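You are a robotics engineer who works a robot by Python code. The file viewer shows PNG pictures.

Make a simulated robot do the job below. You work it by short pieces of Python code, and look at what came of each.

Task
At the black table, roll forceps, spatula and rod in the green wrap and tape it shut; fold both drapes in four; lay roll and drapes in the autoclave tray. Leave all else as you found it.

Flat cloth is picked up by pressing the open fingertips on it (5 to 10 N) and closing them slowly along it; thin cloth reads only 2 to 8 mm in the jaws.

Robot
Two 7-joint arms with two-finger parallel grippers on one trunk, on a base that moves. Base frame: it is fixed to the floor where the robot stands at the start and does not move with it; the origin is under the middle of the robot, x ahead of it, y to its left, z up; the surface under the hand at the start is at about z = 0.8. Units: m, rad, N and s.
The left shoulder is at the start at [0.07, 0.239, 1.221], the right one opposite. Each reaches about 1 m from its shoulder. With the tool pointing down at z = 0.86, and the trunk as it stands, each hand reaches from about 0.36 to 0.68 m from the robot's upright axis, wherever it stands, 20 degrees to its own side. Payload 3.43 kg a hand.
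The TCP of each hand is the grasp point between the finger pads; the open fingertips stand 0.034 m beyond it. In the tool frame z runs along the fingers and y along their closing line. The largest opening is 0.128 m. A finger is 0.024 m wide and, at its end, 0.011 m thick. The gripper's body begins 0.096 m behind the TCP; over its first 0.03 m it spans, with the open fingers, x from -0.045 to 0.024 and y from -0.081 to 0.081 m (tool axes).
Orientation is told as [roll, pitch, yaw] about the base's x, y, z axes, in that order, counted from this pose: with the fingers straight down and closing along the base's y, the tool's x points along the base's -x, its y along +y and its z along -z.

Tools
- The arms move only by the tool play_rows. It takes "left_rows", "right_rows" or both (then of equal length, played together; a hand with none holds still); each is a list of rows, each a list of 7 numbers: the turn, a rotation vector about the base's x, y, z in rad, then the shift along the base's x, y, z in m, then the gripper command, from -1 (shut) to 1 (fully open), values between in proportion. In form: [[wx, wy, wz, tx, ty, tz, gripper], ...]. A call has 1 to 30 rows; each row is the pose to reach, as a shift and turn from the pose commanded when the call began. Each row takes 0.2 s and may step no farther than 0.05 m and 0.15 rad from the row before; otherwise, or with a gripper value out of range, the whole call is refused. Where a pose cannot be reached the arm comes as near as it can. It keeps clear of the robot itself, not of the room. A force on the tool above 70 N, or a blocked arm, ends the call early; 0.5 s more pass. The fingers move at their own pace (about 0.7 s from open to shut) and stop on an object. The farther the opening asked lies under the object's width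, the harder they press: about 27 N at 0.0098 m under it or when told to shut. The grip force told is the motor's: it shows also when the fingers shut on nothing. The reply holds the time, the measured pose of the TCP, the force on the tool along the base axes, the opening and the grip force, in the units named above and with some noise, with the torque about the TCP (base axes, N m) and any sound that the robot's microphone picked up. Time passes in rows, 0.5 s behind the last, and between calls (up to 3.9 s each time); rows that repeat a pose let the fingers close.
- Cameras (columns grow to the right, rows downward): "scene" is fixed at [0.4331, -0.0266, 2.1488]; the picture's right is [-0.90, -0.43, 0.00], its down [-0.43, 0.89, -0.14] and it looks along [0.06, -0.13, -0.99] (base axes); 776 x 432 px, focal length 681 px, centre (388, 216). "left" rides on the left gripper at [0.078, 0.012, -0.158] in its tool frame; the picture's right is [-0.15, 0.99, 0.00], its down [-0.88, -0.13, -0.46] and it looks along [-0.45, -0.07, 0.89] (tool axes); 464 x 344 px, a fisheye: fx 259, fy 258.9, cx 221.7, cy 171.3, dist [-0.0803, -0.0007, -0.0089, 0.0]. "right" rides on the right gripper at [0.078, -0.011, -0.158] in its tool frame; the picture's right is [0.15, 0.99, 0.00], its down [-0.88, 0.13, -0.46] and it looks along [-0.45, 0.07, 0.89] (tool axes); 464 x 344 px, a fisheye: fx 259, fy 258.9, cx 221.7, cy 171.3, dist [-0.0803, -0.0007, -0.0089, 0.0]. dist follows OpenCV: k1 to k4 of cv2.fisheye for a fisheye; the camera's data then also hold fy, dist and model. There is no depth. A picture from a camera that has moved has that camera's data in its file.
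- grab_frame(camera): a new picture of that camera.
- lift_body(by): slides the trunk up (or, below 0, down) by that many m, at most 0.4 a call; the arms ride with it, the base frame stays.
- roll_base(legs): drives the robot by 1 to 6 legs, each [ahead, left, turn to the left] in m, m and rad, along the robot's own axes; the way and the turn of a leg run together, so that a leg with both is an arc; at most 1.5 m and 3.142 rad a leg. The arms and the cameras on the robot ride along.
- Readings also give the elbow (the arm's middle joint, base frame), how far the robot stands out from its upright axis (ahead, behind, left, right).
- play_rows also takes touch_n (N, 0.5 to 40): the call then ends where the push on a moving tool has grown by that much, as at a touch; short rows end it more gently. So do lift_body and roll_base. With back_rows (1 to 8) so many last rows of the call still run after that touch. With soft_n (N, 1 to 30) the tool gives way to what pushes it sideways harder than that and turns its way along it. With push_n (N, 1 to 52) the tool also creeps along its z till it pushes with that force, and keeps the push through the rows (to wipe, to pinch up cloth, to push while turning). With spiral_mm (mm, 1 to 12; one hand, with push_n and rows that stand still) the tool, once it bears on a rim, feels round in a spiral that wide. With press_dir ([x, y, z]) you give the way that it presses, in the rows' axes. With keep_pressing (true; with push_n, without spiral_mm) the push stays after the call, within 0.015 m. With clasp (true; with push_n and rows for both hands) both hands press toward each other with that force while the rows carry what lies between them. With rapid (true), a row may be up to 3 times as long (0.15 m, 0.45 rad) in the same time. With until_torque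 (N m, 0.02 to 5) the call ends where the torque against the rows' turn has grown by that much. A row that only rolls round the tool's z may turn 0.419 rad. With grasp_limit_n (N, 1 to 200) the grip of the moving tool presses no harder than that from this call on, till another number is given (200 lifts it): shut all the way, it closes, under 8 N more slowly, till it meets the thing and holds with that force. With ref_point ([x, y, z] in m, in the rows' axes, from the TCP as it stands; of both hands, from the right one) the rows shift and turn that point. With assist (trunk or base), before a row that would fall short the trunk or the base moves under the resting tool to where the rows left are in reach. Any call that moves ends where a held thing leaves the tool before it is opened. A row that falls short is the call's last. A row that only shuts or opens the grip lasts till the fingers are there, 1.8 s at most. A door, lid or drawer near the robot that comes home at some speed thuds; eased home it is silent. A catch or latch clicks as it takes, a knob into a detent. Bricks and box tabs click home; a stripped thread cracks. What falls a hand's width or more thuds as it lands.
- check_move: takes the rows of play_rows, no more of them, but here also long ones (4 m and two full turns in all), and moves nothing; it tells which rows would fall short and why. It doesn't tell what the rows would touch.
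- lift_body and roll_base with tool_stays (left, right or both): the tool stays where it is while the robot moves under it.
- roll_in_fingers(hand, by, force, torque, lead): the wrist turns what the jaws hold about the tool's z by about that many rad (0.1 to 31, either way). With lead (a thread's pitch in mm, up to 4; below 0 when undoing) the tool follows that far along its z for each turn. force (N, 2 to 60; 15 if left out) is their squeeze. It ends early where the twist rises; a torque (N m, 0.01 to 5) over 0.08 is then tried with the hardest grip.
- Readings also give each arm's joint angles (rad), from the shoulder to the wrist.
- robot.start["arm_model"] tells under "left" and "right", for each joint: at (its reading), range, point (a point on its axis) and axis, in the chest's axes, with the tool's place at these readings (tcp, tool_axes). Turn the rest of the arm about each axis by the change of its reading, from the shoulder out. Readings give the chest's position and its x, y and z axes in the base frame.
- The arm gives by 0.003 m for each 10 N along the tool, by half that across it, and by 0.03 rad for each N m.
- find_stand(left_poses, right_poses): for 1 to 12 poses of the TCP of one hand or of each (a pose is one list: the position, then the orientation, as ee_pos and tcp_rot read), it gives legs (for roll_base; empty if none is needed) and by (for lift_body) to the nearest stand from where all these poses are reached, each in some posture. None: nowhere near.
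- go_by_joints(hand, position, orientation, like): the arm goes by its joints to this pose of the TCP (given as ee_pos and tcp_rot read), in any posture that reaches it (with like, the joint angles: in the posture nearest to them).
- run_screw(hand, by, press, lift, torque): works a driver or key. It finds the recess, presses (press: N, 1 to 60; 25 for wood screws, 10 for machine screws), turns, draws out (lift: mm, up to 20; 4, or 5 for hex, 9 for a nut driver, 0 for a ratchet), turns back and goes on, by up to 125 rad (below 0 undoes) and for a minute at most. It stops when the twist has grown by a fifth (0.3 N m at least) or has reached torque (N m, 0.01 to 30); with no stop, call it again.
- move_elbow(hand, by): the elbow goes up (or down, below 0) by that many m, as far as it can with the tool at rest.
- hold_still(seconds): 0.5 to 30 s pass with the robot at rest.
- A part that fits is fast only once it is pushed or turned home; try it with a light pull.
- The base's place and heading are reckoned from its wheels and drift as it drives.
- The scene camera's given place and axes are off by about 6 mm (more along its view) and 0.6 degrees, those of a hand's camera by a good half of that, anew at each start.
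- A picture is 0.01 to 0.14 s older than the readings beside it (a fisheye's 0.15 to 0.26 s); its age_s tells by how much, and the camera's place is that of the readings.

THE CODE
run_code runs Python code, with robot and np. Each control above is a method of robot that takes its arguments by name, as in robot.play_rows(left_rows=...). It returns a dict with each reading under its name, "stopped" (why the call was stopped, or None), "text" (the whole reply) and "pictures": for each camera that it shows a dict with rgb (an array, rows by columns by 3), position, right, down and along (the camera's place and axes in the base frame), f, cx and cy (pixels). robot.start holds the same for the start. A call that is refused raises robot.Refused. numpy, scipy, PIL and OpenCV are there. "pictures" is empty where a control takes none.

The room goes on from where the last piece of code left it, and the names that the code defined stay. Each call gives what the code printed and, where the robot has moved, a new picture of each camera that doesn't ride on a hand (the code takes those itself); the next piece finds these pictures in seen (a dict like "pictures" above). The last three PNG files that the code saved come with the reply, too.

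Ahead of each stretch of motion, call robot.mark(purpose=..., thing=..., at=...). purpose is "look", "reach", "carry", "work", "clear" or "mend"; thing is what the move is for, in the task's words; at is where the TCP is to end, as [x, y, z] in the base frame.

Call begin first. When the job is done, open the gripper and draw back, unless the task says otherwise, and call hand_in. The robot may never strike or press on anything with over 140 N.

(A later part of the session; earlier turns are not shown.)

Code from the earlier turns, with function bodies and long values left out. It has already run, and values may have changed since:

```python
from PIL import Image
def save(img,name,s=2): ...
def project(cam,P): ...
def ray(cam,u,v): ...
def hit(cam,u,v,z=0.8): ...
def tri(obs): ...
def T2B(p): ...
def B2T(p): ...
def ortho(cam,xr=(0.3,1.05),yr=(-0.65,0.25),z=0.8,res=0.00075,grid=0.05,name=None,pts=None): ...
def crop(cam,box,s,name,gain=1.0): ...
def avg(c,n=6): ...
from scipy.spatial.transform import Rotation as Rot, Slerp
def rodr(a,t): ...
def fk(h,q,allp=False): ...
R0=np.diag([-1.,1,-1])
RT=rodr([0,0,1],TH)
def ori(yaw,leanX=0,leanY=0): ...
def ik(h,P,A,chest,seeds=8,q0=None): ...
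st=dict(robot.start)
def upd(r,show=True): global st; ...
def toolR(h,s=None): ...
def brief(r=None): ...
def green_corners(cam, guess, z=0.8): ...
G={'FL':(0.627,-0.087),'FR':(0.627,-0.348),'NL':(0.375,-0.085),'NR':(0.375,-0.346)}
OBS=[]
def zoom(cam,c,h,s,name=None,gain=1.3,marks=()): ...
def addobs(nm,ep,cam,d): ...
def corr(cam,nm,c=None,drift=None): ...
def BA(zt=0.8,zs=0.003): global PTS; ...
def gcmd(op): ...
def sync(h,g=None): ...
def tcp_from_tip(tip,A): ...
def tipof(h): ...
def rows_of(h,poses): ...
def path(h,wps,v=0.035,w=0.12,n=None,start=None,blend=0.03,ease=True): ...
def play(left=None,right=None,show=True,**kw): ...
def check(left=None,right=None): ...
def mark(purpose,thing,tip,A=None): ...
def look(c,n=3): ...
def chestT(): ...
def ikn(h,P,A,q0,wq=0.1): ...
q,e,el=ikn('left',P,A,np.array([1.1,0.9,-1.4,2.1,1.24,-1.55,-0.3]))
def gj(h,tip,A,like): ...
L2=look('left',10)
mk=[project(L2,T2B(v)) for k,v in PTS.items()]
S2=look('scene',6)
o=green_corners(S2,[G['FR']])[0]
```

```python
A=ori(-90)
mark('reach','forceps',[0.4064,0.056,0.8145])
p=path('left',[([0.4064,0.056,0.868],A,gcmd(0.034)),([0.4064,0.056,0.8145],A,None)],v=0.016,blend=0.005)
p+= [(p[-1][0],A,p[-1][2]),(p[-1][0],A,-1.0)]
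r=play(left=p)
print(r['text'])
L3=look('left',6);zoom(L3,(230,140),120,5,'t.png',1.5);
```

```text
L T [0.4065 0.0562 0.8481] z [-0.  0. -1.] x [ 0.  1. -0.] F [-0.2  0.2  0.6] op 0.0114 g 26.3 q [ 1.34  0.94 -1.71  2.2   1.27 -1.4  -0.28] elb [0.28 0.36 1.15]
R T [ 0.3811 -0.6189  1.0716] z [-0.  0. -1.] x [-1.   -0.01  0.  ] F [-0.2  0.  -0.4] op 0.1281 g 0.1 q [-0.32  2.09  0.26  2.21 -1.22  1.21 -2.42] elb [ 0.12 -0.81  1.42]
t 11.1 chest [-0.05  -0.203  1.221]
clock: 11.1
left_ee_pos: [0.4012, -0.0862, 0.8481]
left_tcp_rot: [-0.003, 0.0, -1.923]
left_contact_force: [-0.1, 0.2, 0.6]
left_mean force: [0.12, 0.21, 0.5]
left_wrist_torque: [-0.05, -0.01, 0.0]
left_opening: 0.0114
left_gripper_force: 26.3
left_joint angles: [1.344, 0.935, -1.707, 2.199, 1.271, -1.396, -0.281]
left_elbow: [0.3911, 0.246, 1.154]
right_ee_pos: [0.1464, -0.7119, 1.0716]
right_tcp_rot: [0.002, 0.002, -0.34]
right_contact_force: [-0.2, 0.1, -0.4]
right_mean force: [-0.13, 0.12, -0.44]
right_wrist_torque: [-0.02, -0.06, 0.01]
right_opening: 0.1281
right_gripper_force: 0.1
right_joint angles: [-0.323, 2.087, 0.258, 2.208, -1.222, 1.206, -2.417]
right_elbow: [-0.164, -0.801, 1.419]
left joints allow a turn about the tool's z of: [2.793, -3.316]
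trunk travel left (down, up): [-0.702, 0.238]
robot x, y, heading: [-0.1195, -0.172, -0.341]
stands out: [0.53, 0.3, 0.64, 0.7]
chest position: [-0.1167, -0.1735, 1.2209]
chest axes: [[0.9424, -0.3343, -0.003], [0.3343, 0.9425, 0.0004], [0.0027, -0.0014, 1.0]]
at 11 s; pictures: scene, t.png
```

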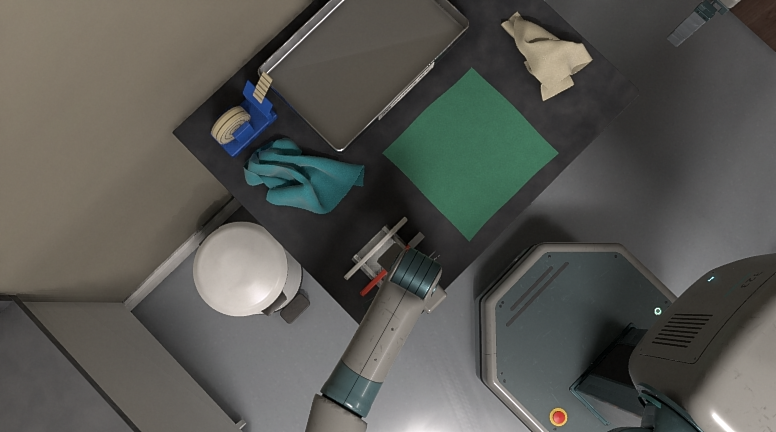

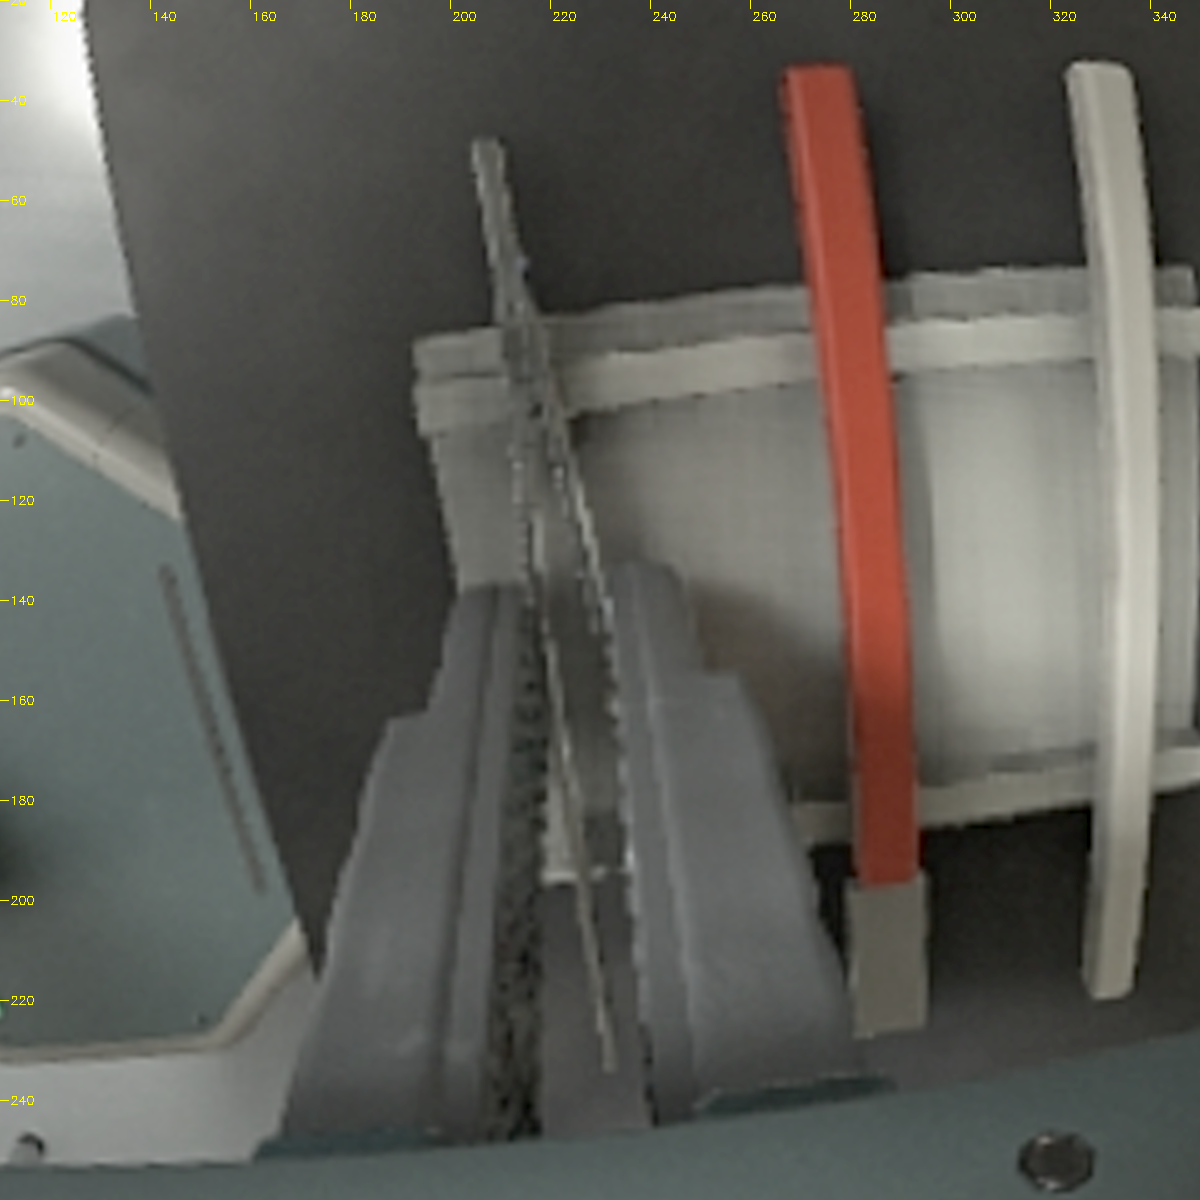

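```python
tgt=[0.575,-0.216,0.807]
mark('carry','forceps',[0.575,-0.216,0.802])
p=path('left',[([0.4064,0.056,0.865],None,None),([0.575,-0.216,0.865],None,None),(tgt,None,None)],v=0.032,blend=0.03)
r=play(left=p)
if not r['stopped']:
    p=path('left',[([0.575,-0.216,0.797],None,None)],n=10,ease=False,blend=0)
    r=play(left=p,touch_n=3)
    print('tip',tipof('left').round(4))
L4=look('left',4);save(L4['rgb'],'l.png',2.5)
```

```text
L T [ 0.5748 -0.2155  0.8409] z [-0.  0. -1.] x [0. 1. 0.] F [0.  0.9 0.1] op 0.0114 g 26.6 q [ 1.36  0.19 -1.64  1.41  1.39 -1.44 -0.34] elb [0.43 0.09 1.13]
R T [ 0.3812 -0.6195  1.0714] z [-0.  0. -1.] x [-1.   -0.01  0.  ] F [ 0.   0.  -0.4] op 0.1281 g 0.0 q [-0.32  2.09  0.26  2.21 -1.22  1.21 -2.42] elb [ 0.12 -0.81  1.42]
t 15.8 chest [-0.049 -0.204  1.221]
STOPPED: stopped in row 8 (left hand): the force on the tool changed by as much as was asked; the commanded pose now lies on the row's line, as far along as the tool got
L T [ 0.5755 -0.2154  0.8366] z [-0.  0. -1.] x [0. 1. 0.] F [0.2 0.6 1.5] op 0.0114 g 26.9 q [ 1.36  0.19 -1.64  1.4   1.38 -1.43 -0.35] elb [0.43 0.09 1.13]
R T [ 0.3813 -0.6195  1.0713] z [-0.  0. -1.] x [-1.   -0.01  0.  ] F [ 0.1  0.  -0.4] op 0.1281 g 0.1 q [-0.32  2.09  0.26  2.21 -1.22  1.21 -2.42] elb [ 0.12 -0.81  1.42]
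t 17.8 chest [-0.049 -0.204  1.221]
tip [ 0.5754 -0.2154  0.8026]
at 18 s; pictures: scene, l.png
```

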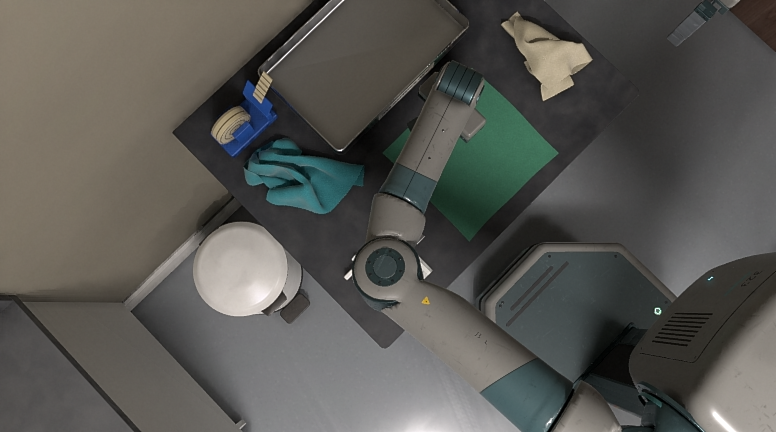

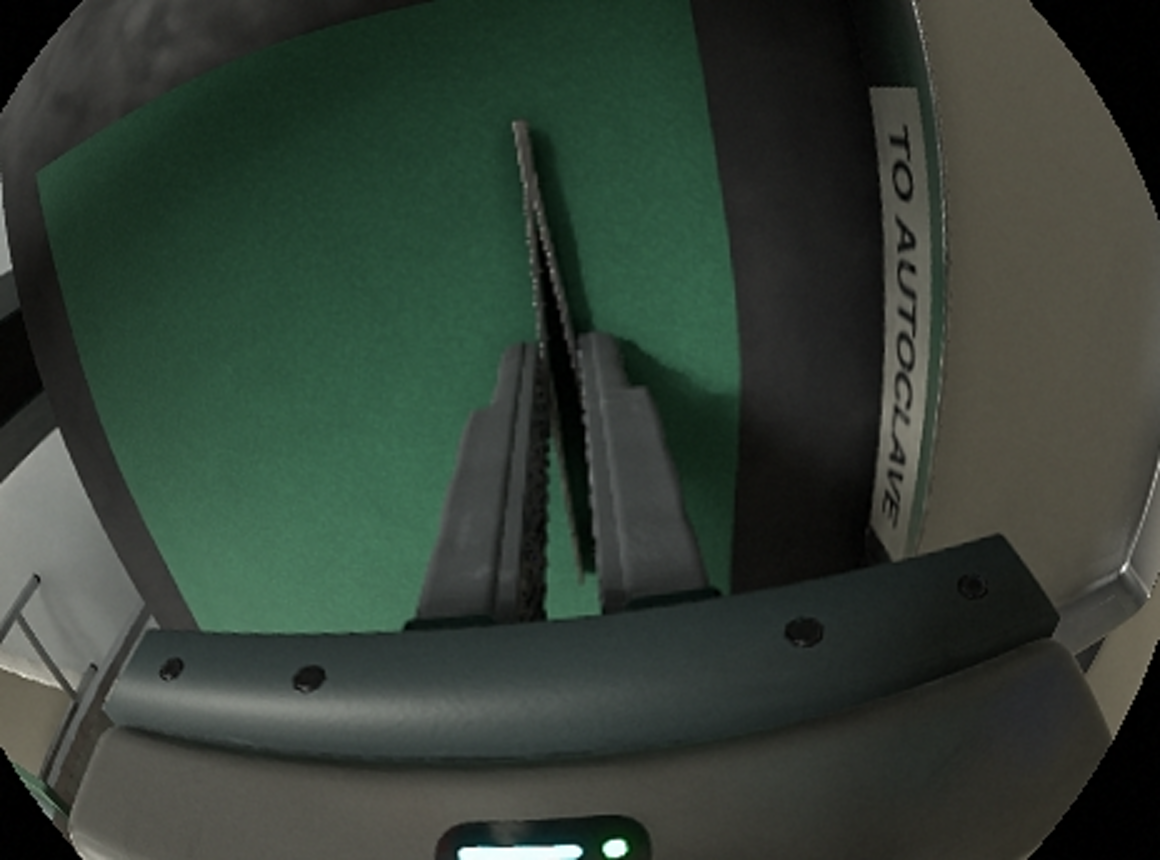

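```python
A=ori(-90)
mark('clear','forceps',[0.575,-0.216,0.85])
g=gcmd(0.024)
p=[(tcp_from_tip([0.5753,-0.2156,0.8036],A),A,g)]*2
st0=dict(p=p[-1][0],A=A,g=g)
p+=path('left',[([0.5753,-0.2156,0.868],A,gcmd(0.03)),([0.451,0.056,0.868],A,gcmd(0.034)),([0.451,0.056,0.8148],A,None)],v=0.03,blend=0.025,start=st0)
r=play(left=p[:6],show=False)
mark('reach','spatula',[0.451,0.056,0.8148])
r=play(left=p[6:]+[p[-1],(p[-1][0],A,-1.0)])
L5=look('left',4);save(L5['rgb'],'l.png',2.5)
```

```text
L T [0.4503 0.056  0.8489] z [-0.  0. -1.] x [-0.01  1.    0.  ] F [-0.   0.4  0.3] op 0.0087 g 26.6 q [ 1.32  0.89 -1.64  2.07  1.3  -1.42 -0.37] elb [0.3  0.35 1.15]
R T [ 0.3812 -0.619   1.0716] z [-0.  0. -1.] x [-1.   -0.01  0.  ] F [ 0.4  0.3 -0.5] op 0.1281 g 0.1 q [-0.32  2.09  0.26  2.21 -1.22  1.2  -2.42] elb [ 0.12 -0.81  1.42]
t 23.3 chest [-0.05  -0.203  1.222]
at 23 s; pictures: scene, l.png
```

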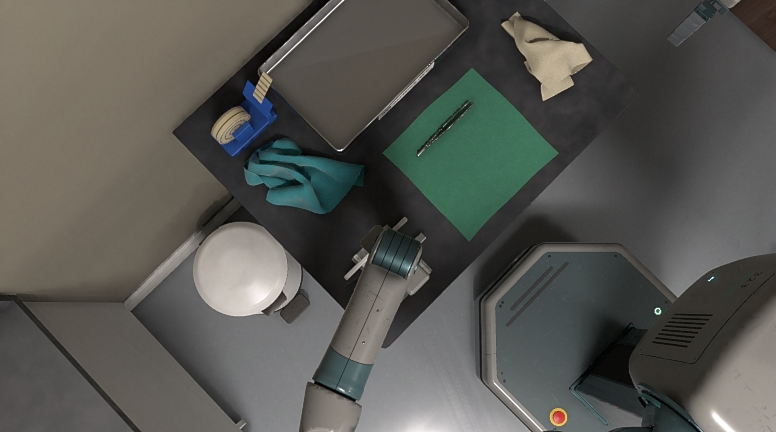

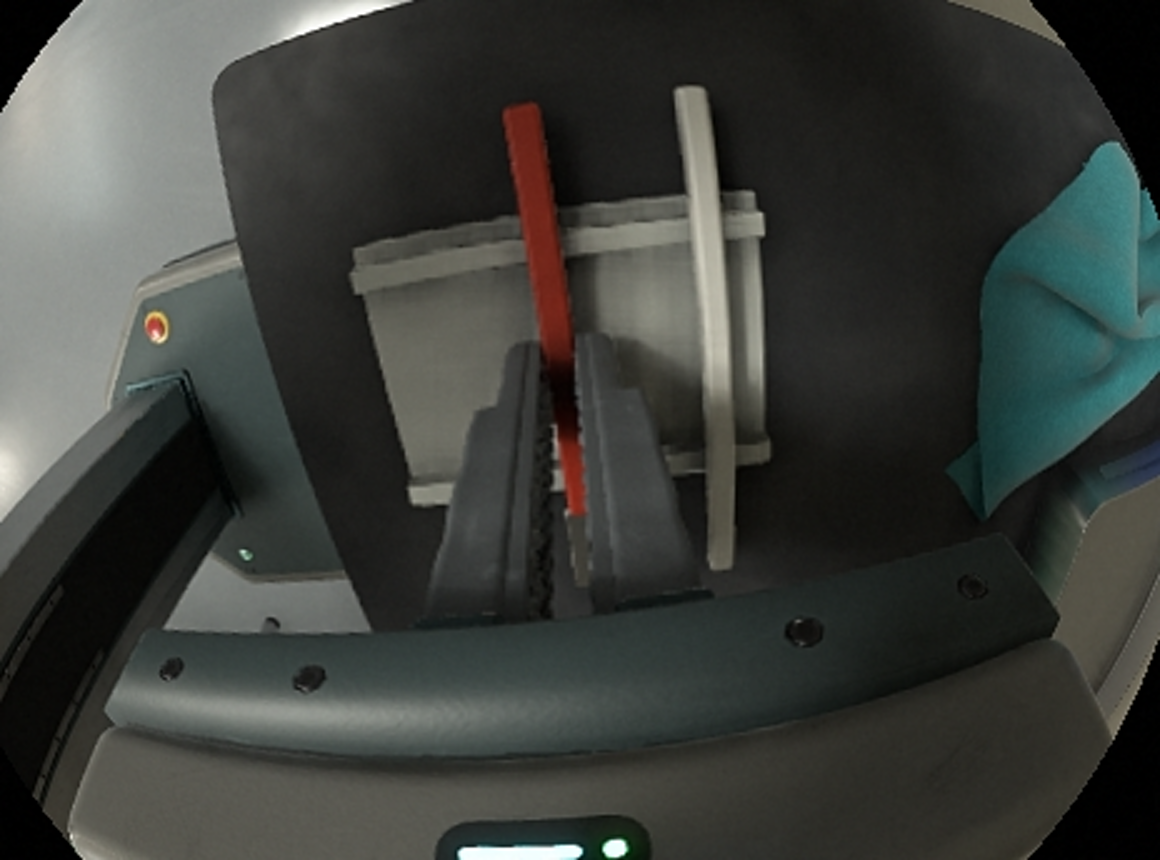

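```python
tgt=[0.5508,-0.216,0.8038]
mark('carry','spatula',tgt)
p=path('left',[([0.451,0.056,0.862],None,None),([0.5508,-0.216,0.862],None,None),([0.5508,-0.216,0.810],None,None)],v=0.032,blend=0.028)
p+=path('left',[(tgt,None,None)],n=3,ease=False,blend=0,start=dict(p=p[-1][0],A=p[-1][1],g=-1.0))
r=play(left=p)
L6=look('left',4);save(L6['rgb'],'l.png',2.5)
```

```text
L T [ 0.5501 -0.2161  0.8374] z [-0.  0. -1.] x [-0.01  1.    0.  ] F [-0.7  0.2  0.2] op 0.0087 g 27.1 q [ 1.35  0.21 -1.64  1.5   1.36 -1.45 -0.26] elb [0.43 0.1  1.12]
R T [ 0.3812 -0.6195  1.0714] z [-0.  0. -1.] x [-1.   -0.01  0.  ] F [ 0.4  0.6 -0.4] op 0.1281 g 0.1 q [-0.32  2.09  0.26  2.21 -1.22  1.21 -2.42] elb [ 0.12 -0.81  1.42]
t 27.5 chest [-0.049 -0.204  1.221]
at 28 s; pictures: scene, l.png
```

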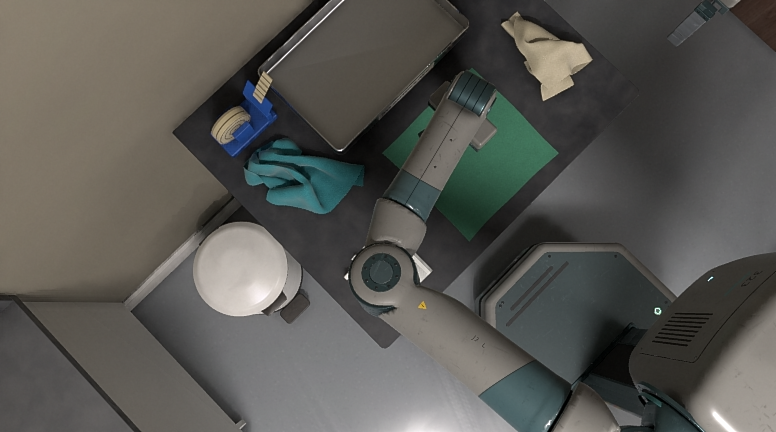

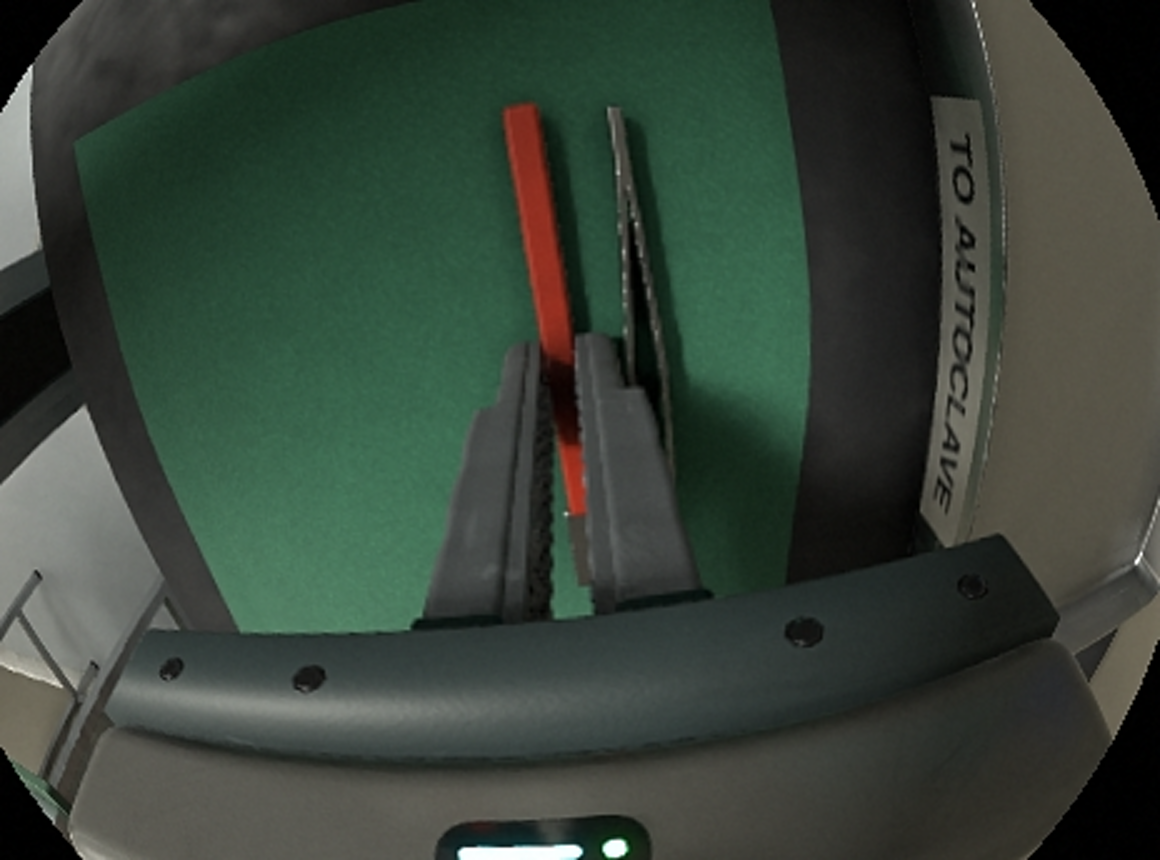

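```python
mark('clear','spatula',[0.5508,-0.216,0.85])
g=gcmd(0.0148)
p=[(tcp_from_tip([0.5506,-0.216,0.8040],A),A,g)]*2
st0=dict(p=p[-1][0],A=A,g=g)
p+=path('left',[([0.5506,-0.216,0.825],A,g),([0.5506,-0.216,0.868],A,gcmd(0.025)),([0.4958,0.055,0.868],A,gcmd(0.034)),([0.4958,0.055,0.8153],A,None)],v=0.03,blend=0.025,start=st0)
r=play(left=p[:6],show=False)
mark('reach','rod',[0.4958,0.055,0.8153])
r=play(left=p[6:]+[p[-1],(p[-1][0],A,-1.0)])
L7=look('left',4);save(L7['rgb'],'l.png',2)
S3=look('scene',6);ortho(S3,(0.45,0.70),(-0.38,-0.05),0.808,0.0003,grid=0.02,name='o_s.png');
```

```text
L T [0.4955 0.0557 0.8492] z [-0.  0. -1.] x [-0.01  1.    0.  ] F [ 0.1 -0.1  0.7] op 0.008 g 27.2 q [ 1.34  0.84 -1.63  1.92  1.34 -1.41 -0.46] elb [0.31 0.34 1.15]
R T [ 0.3811 -0.619   1.0716] z [-0.  0. -1.] x [-1.   -0.01  0.  ] F [ 0.3 -0.1 -0.7] op 0.1281 g 0.1 q [-0.32  2.09  0.26  2.21 -1.22  1.21 -2.42] elb [ 0.12 -0.81  1.42]
t 33.0 chest [-0.05  -0.203  1.221]
at 33 s; pictures: scene, l.png, o_s.png
```

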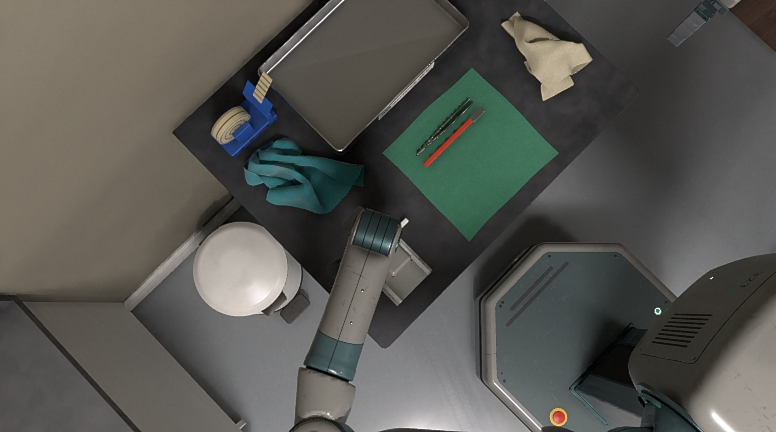

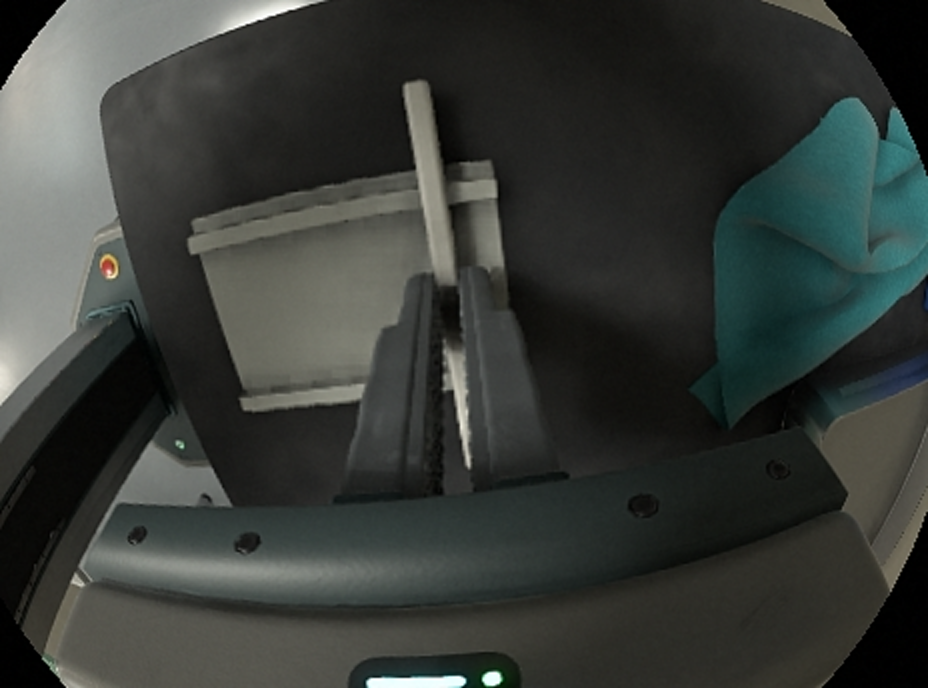

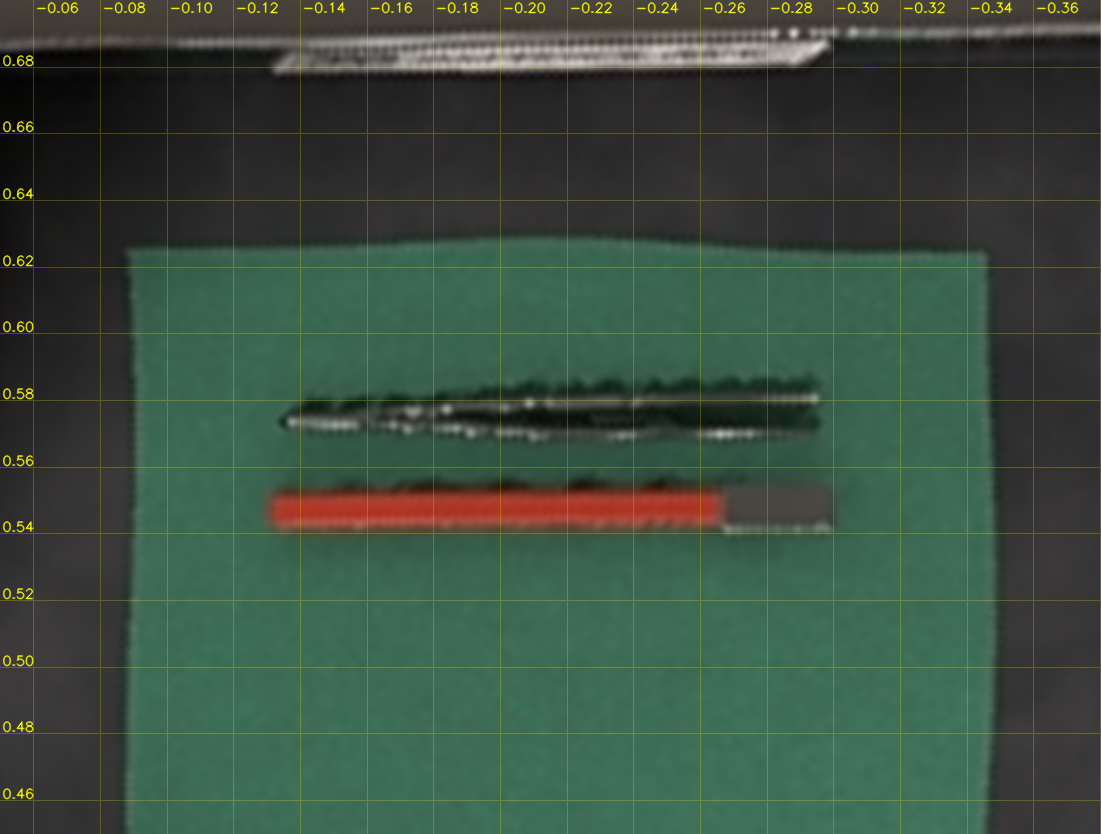

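```python
tgt=[0.5612,-0.2155,0.8122]
mark('carry','rod',tgt)
p=path('left',[([0.4958,0.055,0.864],None,None),([0.5612,-0.2155,0.864],None,None),([0.5612,-0.2155,0.818],None,None)],v=0.032,blend=0.026)
p+=path('left',[(tgt,None,None)],n=3,ease=False,blend=0,start=dict(p=p[-1][0],A=p[-1][1],g=-1.0))
r=play(left=p)
L8=look('left',4);save(L8['rgb'],'l.png',2.5)
```

```text
L T [ 0.5604 -0.2157  0.846 ] z [-0.  0. -1.] x [-0.01  1.    0.  ] F [ 0.1 -0.3  0.5] op 0.008 g 27.3 q [ 1.36  0.2  -1.63  1.47  1.38 -1.45 -0.28] elb [0.43 0.1  1.13]
R T [ 0.3811 -0.6196  1.0713] z [-0.  0. -1.] x [-1.   -0.01  0.  ] F [ 0.1  0.  -0.4] op 0.1281 g 0.0 q [-0.32  2.09  0.26  2.21 -1.22  1.21 -2.42] elb [ 0.12 -0.81  1.42]
t 37.0 chest [-0.049 -0.205  1.221]
at 37 s; pictures: scene, l.png
```

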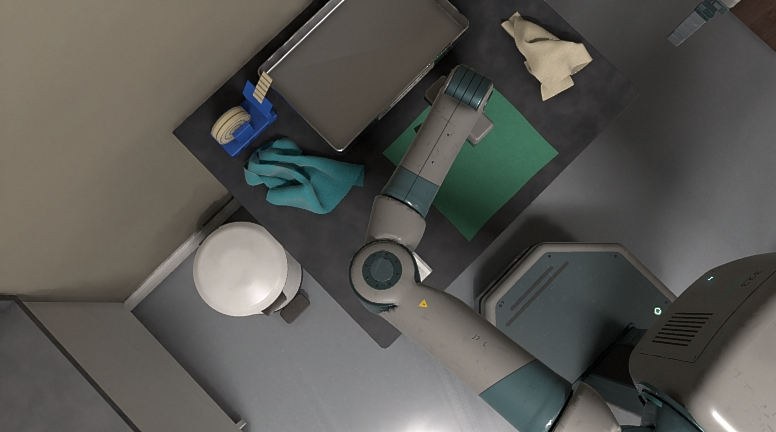

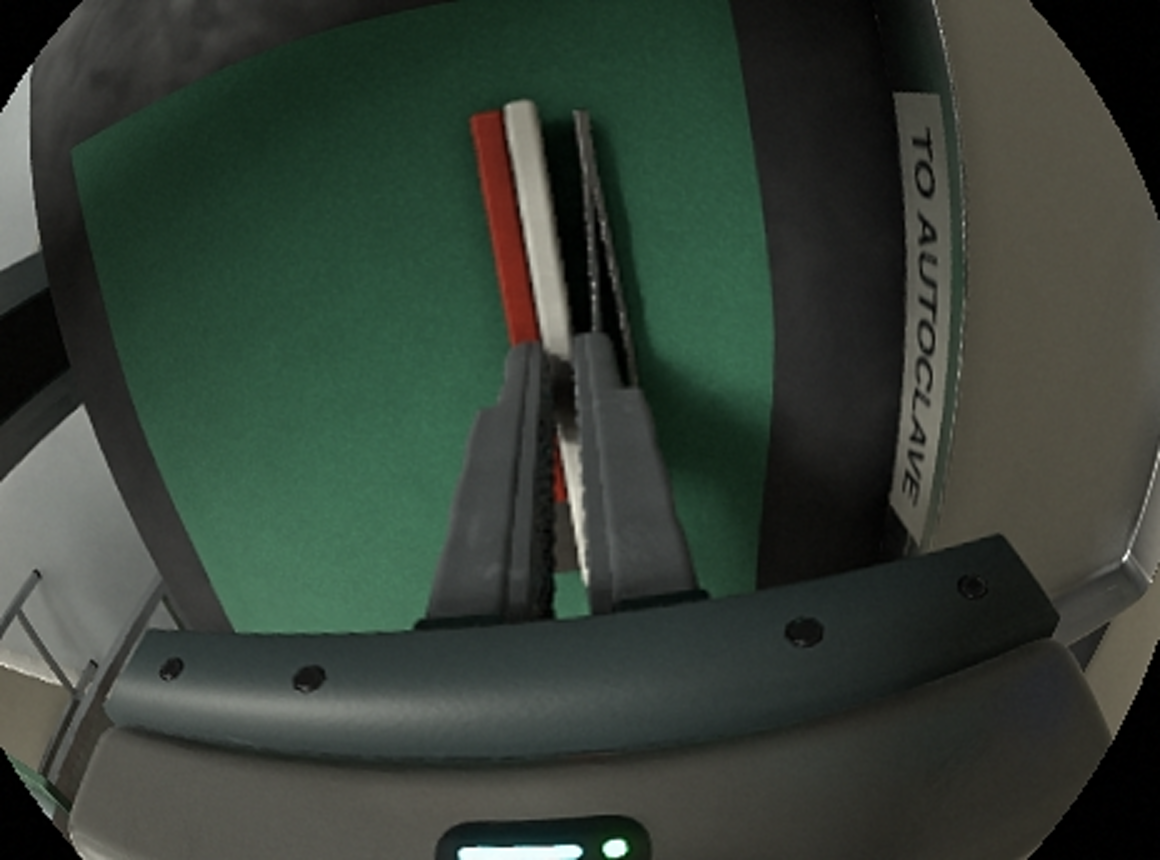

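```python
mark('clear','rod',[0.606,-0.142,0.835])
g=gcmd(0.016)
p=[(tcp_from_tip([0.5612,-0.2155,0.8122],A),A,g)]*2
st0=dict(p=p[-1][0],A=A,g=g)
p+=path('left',[([0.5612,-0.2155,0.84],A,g),([0.606,-0.142,0.84],A,gcmd(0.03)),([0.606,-0.142,0.825],A,None)],v=0.022,blend=0.015,start=st0)
r=play(left=p)
L9=look('left',4);save(L9['rgb'],'l.png',2.5)
AR=ori(90);P=tcp_from_tip([0.60,-0.31,0.87],AR)
qr,e,el=ikn('right',P,AR,np.array([1.4,0.4,-1.64,1.4,1.4,-1.45,-0.4]));print(qr.round(2),e,el.round(2))
qr2,e,el=ikn('right',P,AR,np.array([0.3,1.2,-0.5,1.4,1.4,-1.45,-0.4]));print(qr2.round(2),e,el.round(2))
q0=np.array(st['right_joint angles']);cp,cR=chestT()
for qq in(qr,qr2):
  for t in np.linspace(0,1,9):
    p,a=fk('right',q0+(qq-q0)*t);print((cR@p+cp).round(3),(cR@a)[:,2].round(2))
  print()
```

```text
L T [ 0.6059 -0.1422  0.8592] z [-0.01  0.   -1.  ] x [-0.  1.  0.] F [ 0.  -0.1  0.8] op 0.0312 g 0.1 q [ 1.38  0.31 -1.6   1.41  1.4  -1.46 -0.46] elb [0.42 0.14 1.14]
R T [ 0.3811 -0.6195  1.0714] z [-0.  0. -1.] x [-1.   -0.01  0.  ] F [ 0.1  0.1 -0.3] op 0.1281 g 0.0 q [-0.32  2.09  0.26  2.21 -1.22  1.21 -2.42] elb [ 0.12 -0.81  1.42]
t 39.8 chest [-0.049 -0.204  1.221]
[ 1.52  0.44 -1.7   1.52  1.53 -1.41 -0.47] 1.9974764584337168e-07 [ 0.42 -0.59  1.19]
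[ 1.42  0.44 -1.54  1.52  1.43 -1.52 -0.48] 4.653637859032942e-07 [ 0.42 -0.59  1.16]
[ 0.377 -0.618  1.074] [ 0.  0. -1.]
[ 0.414 -0.575  1.088] [ 0.22  0.54 -0.81]
[ 0.489 -0.574  1.127] [ 0.53  0.75 -0.4 ]
[ 0.573 -0.608  1.134] [ 0.79  0.61 -0.08]
[ 0.653 -0.617  1.08 ] [ 0.92  0.39 -0.06]
[ 0.709 -0.556  0.993] [ 0.9   0.31 -0.31]
[ 0.715 -0.446  0.92 ] [ 0.7   0.33 -0.63]
[ 0.669 -0.349  0.887] [ 0.35  0.27 -0.9 ]
[ 0.6   -0.31   0.904] [ 0.  0. -1.]

[ 0.377 -0.618  1.074] [ 0.  0. -1.]
[ 0.419 -0.574  1.091] [ 0.23  0.54 -0.81]
[ 0.496 -0.577  1.135] [ 0.56  0.73 -0.39]
[ 0.58  -0.62   1.145] [ 0.82  0.57 -0.06]
[ 0.657 -0.641  1.091] [ 0.95  0.32 -0.05]
[ 0.712 -0.59   0.999] [ 0.93  0.21 -0.31]
[ 0.721 -0.479  0.921] [ 0.73  0.25 -0.64]
[ 0.674 -0.369  0.886] [ 0.37  0.23 -0.9 ]
[ 0.6   -0.31   0.904] [ 0.  0. -1.]
at 40 s; pictures: scene, l.png
```

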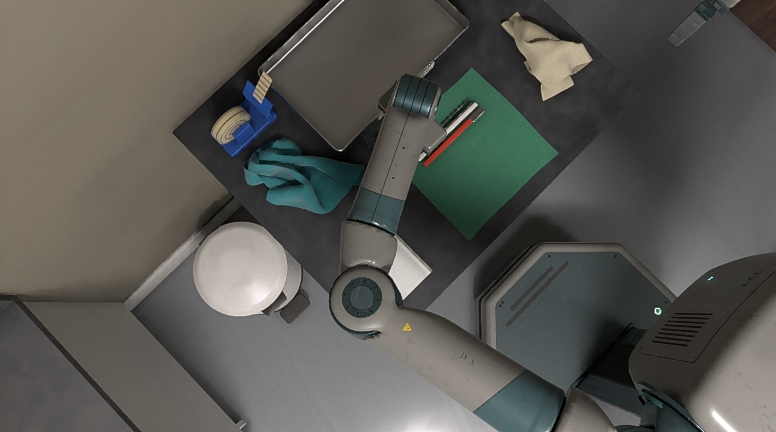

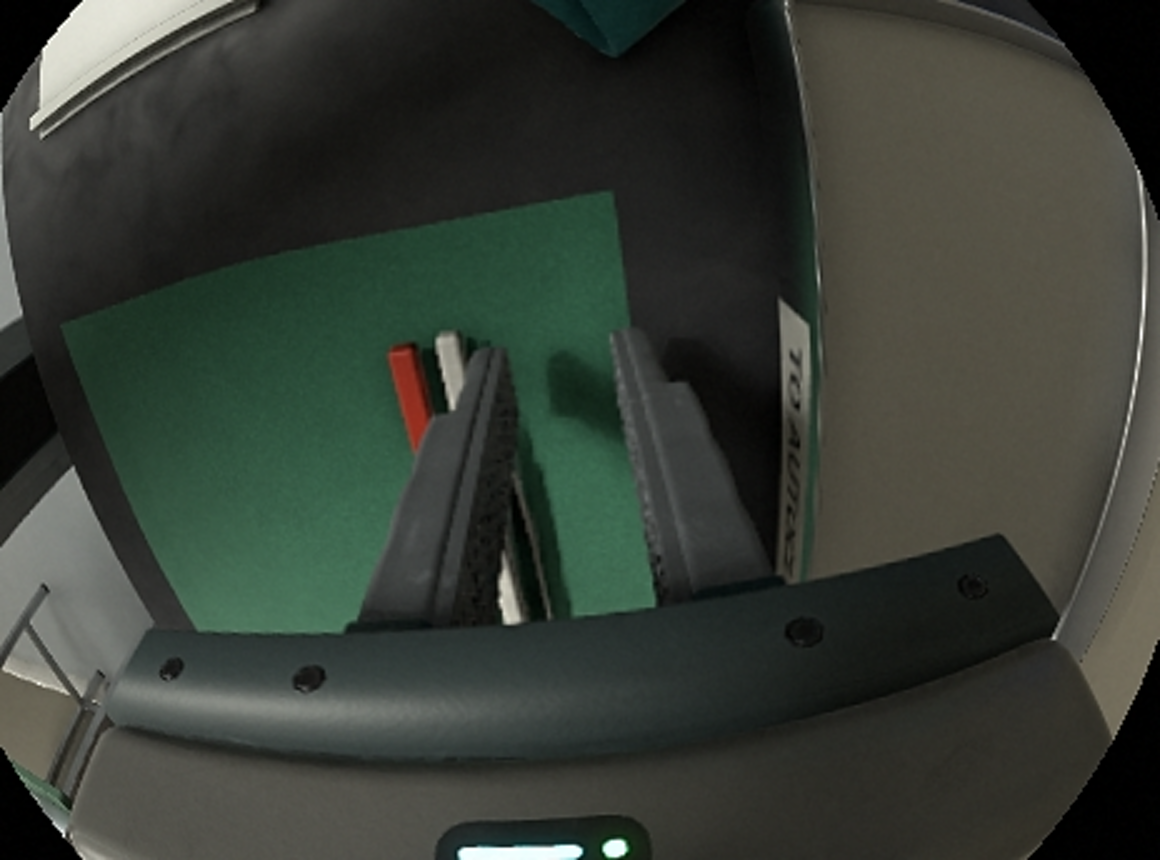

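```python
mark('reach','green wrap',[0.59,-0.32,0.92])
qr,e,el=ikn('right',tcp_from_tip([0.59,-0.32,0.92],AR),AR,qr)
try:
    r=gj('right',[0.59,-0.32,0.92],AR,qr)
    R2=look('right',4);save(R2['rgb'],'r.png',2.5)
    ortho(R2,(0.35,0.72),(-0.42,-0.05),0.803,0.0004,grid=0.02,name='o_r.png');
    ortho(L9,(0.35,0.72),(-0.42,-0.05),0.803,0.0004,grid=0.02,name='o_l.png');
    _=check(right=path('right',[([0.606,-0.292,0.85],AR,gcmd(0.03)),([0.606,-0.292,0.803],AR,None)]),left=path('left',[([0.606,-0.142,0.803],A,None)]))
except robot.Refused as e: print('refused',e)
```

```text
L T [ 0.6052 -0.1415  0.8584] z [-0.01  0.   -1.  ] x [-0.  1.  0.] F [0.1 0.1 0.6] op 0.0312 g 0.1 q [ 1.39  0.31 -1.61  1.42  1.41 -1.45 -0.46] elb [0.42 0.14 1.14]
R T [ 0.5898 -0.32    0.9538] z [-0. -0. -1.] x [-0. -1.  0.] F [ 0.7 -0.3 -0.6] op 0.1281 g 0.0 q [ 1.6   0.48 -1.69  1.62  1.59 -1.46 -0.43] elb [ 0.41 -0.61  1.23]
t 46.5 chest [-0.048 -0.203  1.221]
check: every row is in reach
at 46 s; pictures: scene, r.png, o_r.png, o_l.png
```

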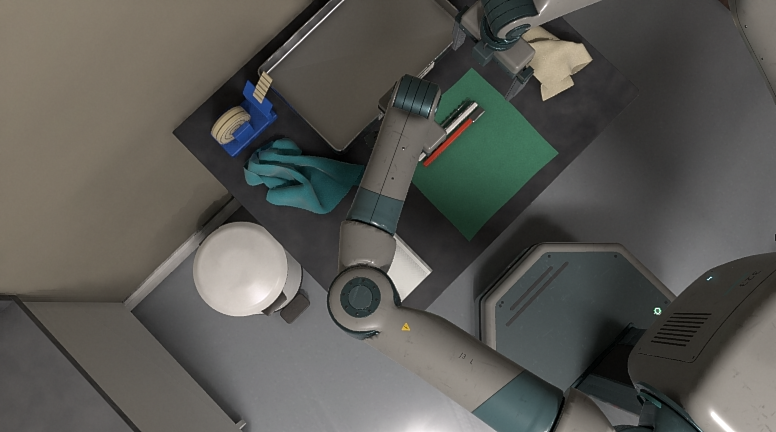

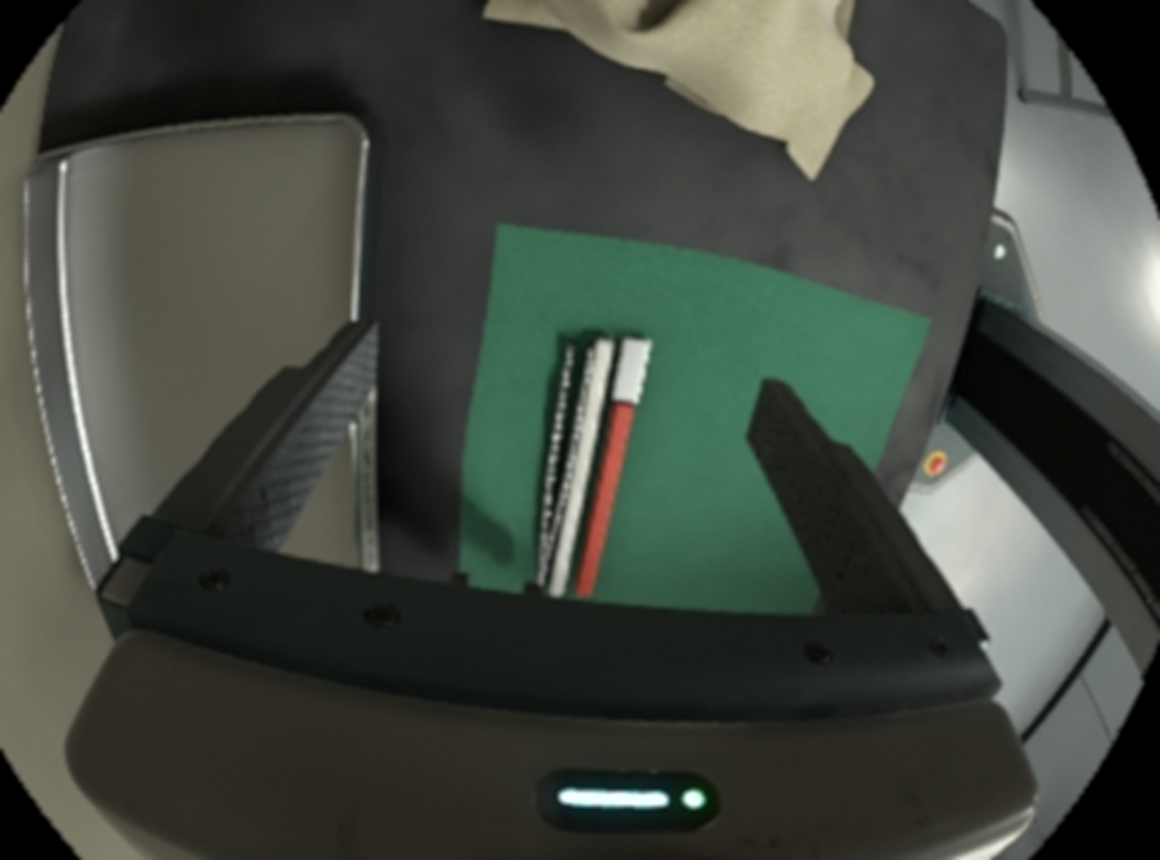

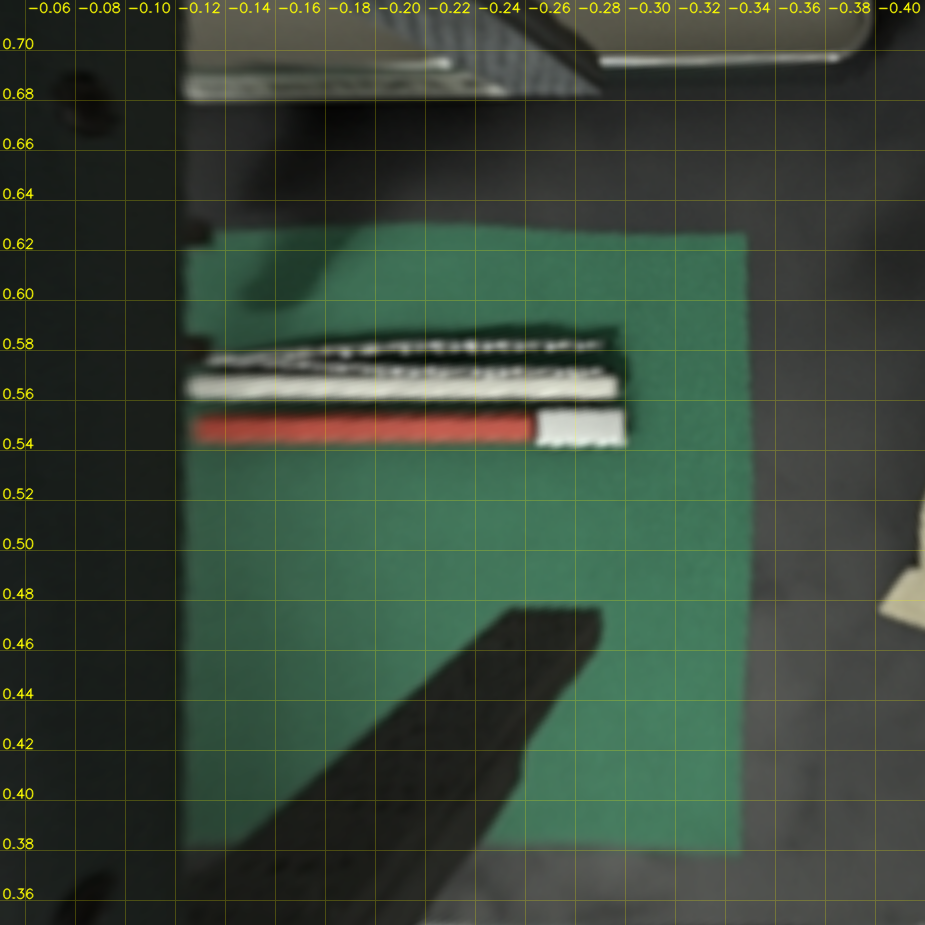

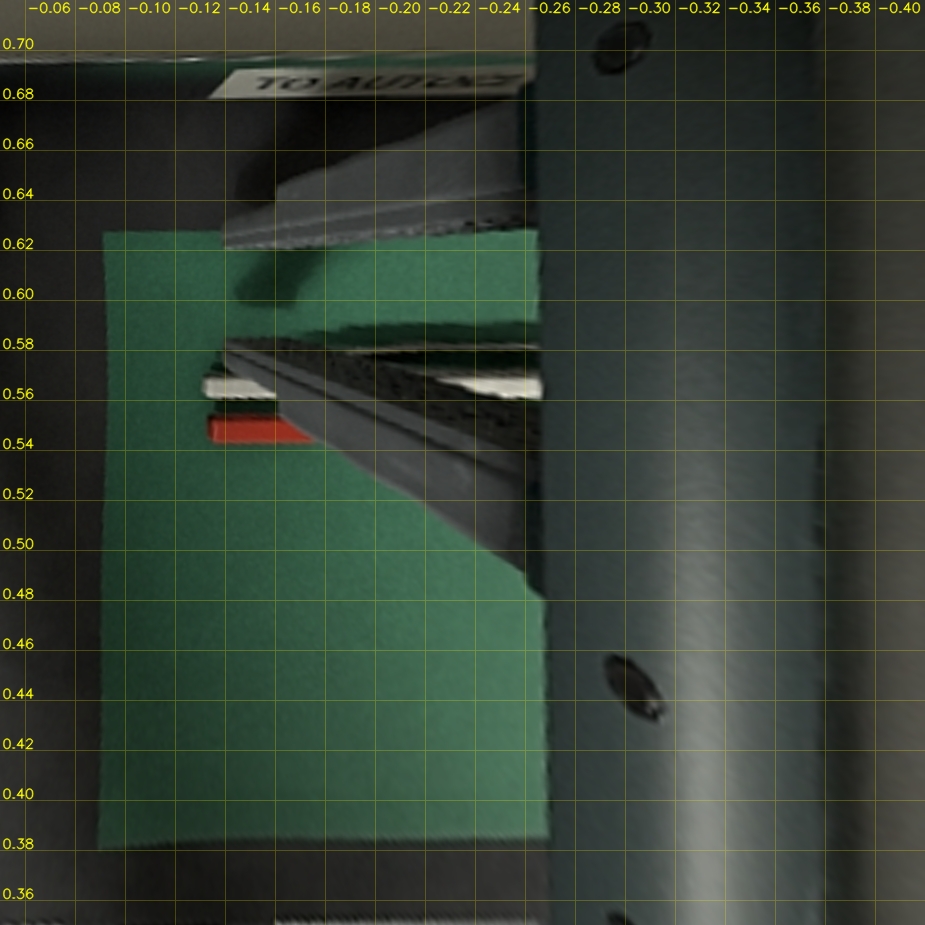

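```python
for nm,cam,keys in(('right',R2,['FR','NR']),('left',L9,['FL','NL'])):
    for k,o in zip(keys,green_corners(cam,[G[k] for k in keys],0.802)):
        if o is not None: OBS.append((nm,1,cam['raw'],k,o[0]));print(nm,k,o[1])
r=BA(0.802,0.002)
AL=ori(-90);AR=ori(90)
sync('left');sync('right')
g=gcmd(0.027)
mark('reach','green wrap',[0.6085,-0.142,0.803])
pr=path('right',[([0.608,-0.292,0.86],AR,g),([0.608,-0.292,0.806],AR,None)],v=0.02,blend=0.02)
pl=path('left',[([0.6085,-0.142,0.806],AL,g)],n=len(pr),blend=0)
r=play(left=pl,right=pr)
r=play(left=[pl[-1]]*5,right=[pr[-1]]*5,push_n=6)
print(tipof('left').round(4),tipof('right').round(4))
La=look('left',4);Ra=look('right',4)
Image.fromarray(np.hstack([zoom(La,(228,130),80,5,gain=1.5),zoom(Ra,(228,130),80,5,gain=1.5)])).save('t.png')
```

```text
right FR (np.float64(0.6266), np.float64(-0.348))
right NR (np.float64(0.3784), np.float64(-0.3457))
left FL (np.float64(0.6273), np.float64(-0.0912))
left NL (np.float64(0.379), np.float64(-0.0891))
rms 0.43 max 1.5
{'scene': array([ 0.0052,  0.0048, -0.0082, -0.0105,  0.0084, -0.0004, -0.0004]), 'left': array([-0.0012, -0.0006,  0.0076, -0.0032, -0.0071, -0.0002, -0.0004]), 'right': array([-0.0045, -0.0012, -0.0019,  0.001 ,  0.0002, -0.0034,  0.0002])} [-0.0022  0.0015  0.0025]
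FL [ 0.6274 -0.0906  0.8013]
FR [ 0.6263 -0.3482  0.8021]
NL [ 0.3763 -0.0879  0.801 ]
NR [ 0.3759 -0.3462  0.8009]
blade [ 0.4516 -0.0295  0.8175]
hinge [0.4062 0.1344 0.8236]
junc [0.4516 0.0054 0.8195]
redL [0.4508 0.14   0.8205]
rodL [0.4951 0.14   0.8199]
rodR [ 0.4964 -0.0295  0.8192]
tips [ 0.4069 -0.0248  0.8219]
L T [ 0.6087 -0.1426  0.8404] z [ 0.  0. -1.] x [0. 1. 0.] F [-0.3  0.4  0.5] op 0.0281 g 0.1 q [ 1.36  0.3  -1.62  1.39  1.39 -1.43 -0.48] elb [0.42 0.14 1.13]
R T [ 0.6091 -0.2924  0.8447] z [-0.01  0.   -1.  ] x [ 0.01 -1.   -0.  ] F [ 0.1 -2.  11.4] op 0.0274 g 0.0 q [ 1.44  0.38 -1.74  1.44  1.48 -1.34 -0.49] elb [ 0.42 -0.57  1.16]
t 48.7 chest [-0.049 -0.203  1.22 ]
L T [ 0.609  -0.1421  0.835 ] z [ 0. -0. -1.] x [ 0.  1. -0.] F [-0.7 -0.1  6.8] op 0.0274 g 0.1 q [ 1.36  0.3  -1.62  1.39  1.38 -1.42 -0.48] elb [0.42 0.14 1.13]
R T [ 0.608  -0.2921  0.84  ] z [-0.  0. -1.] x [ 0. -1. -0.] F [-0.1  0.2 -0.3] op 0.0274 g 0.1 q [ 1.44  0.38 -1.74  1.44  1.48 -1.33 -0.48] elb [ 0.42 -0.57  1.16]
t 50.3 chest [-0.049 -0.203  1.22 ]
[ 0.6091 -0.1422  0.801 ] [ 0.6079 -0.2919  0.806 ]
at 50 s; pictures: scene, t.png
```

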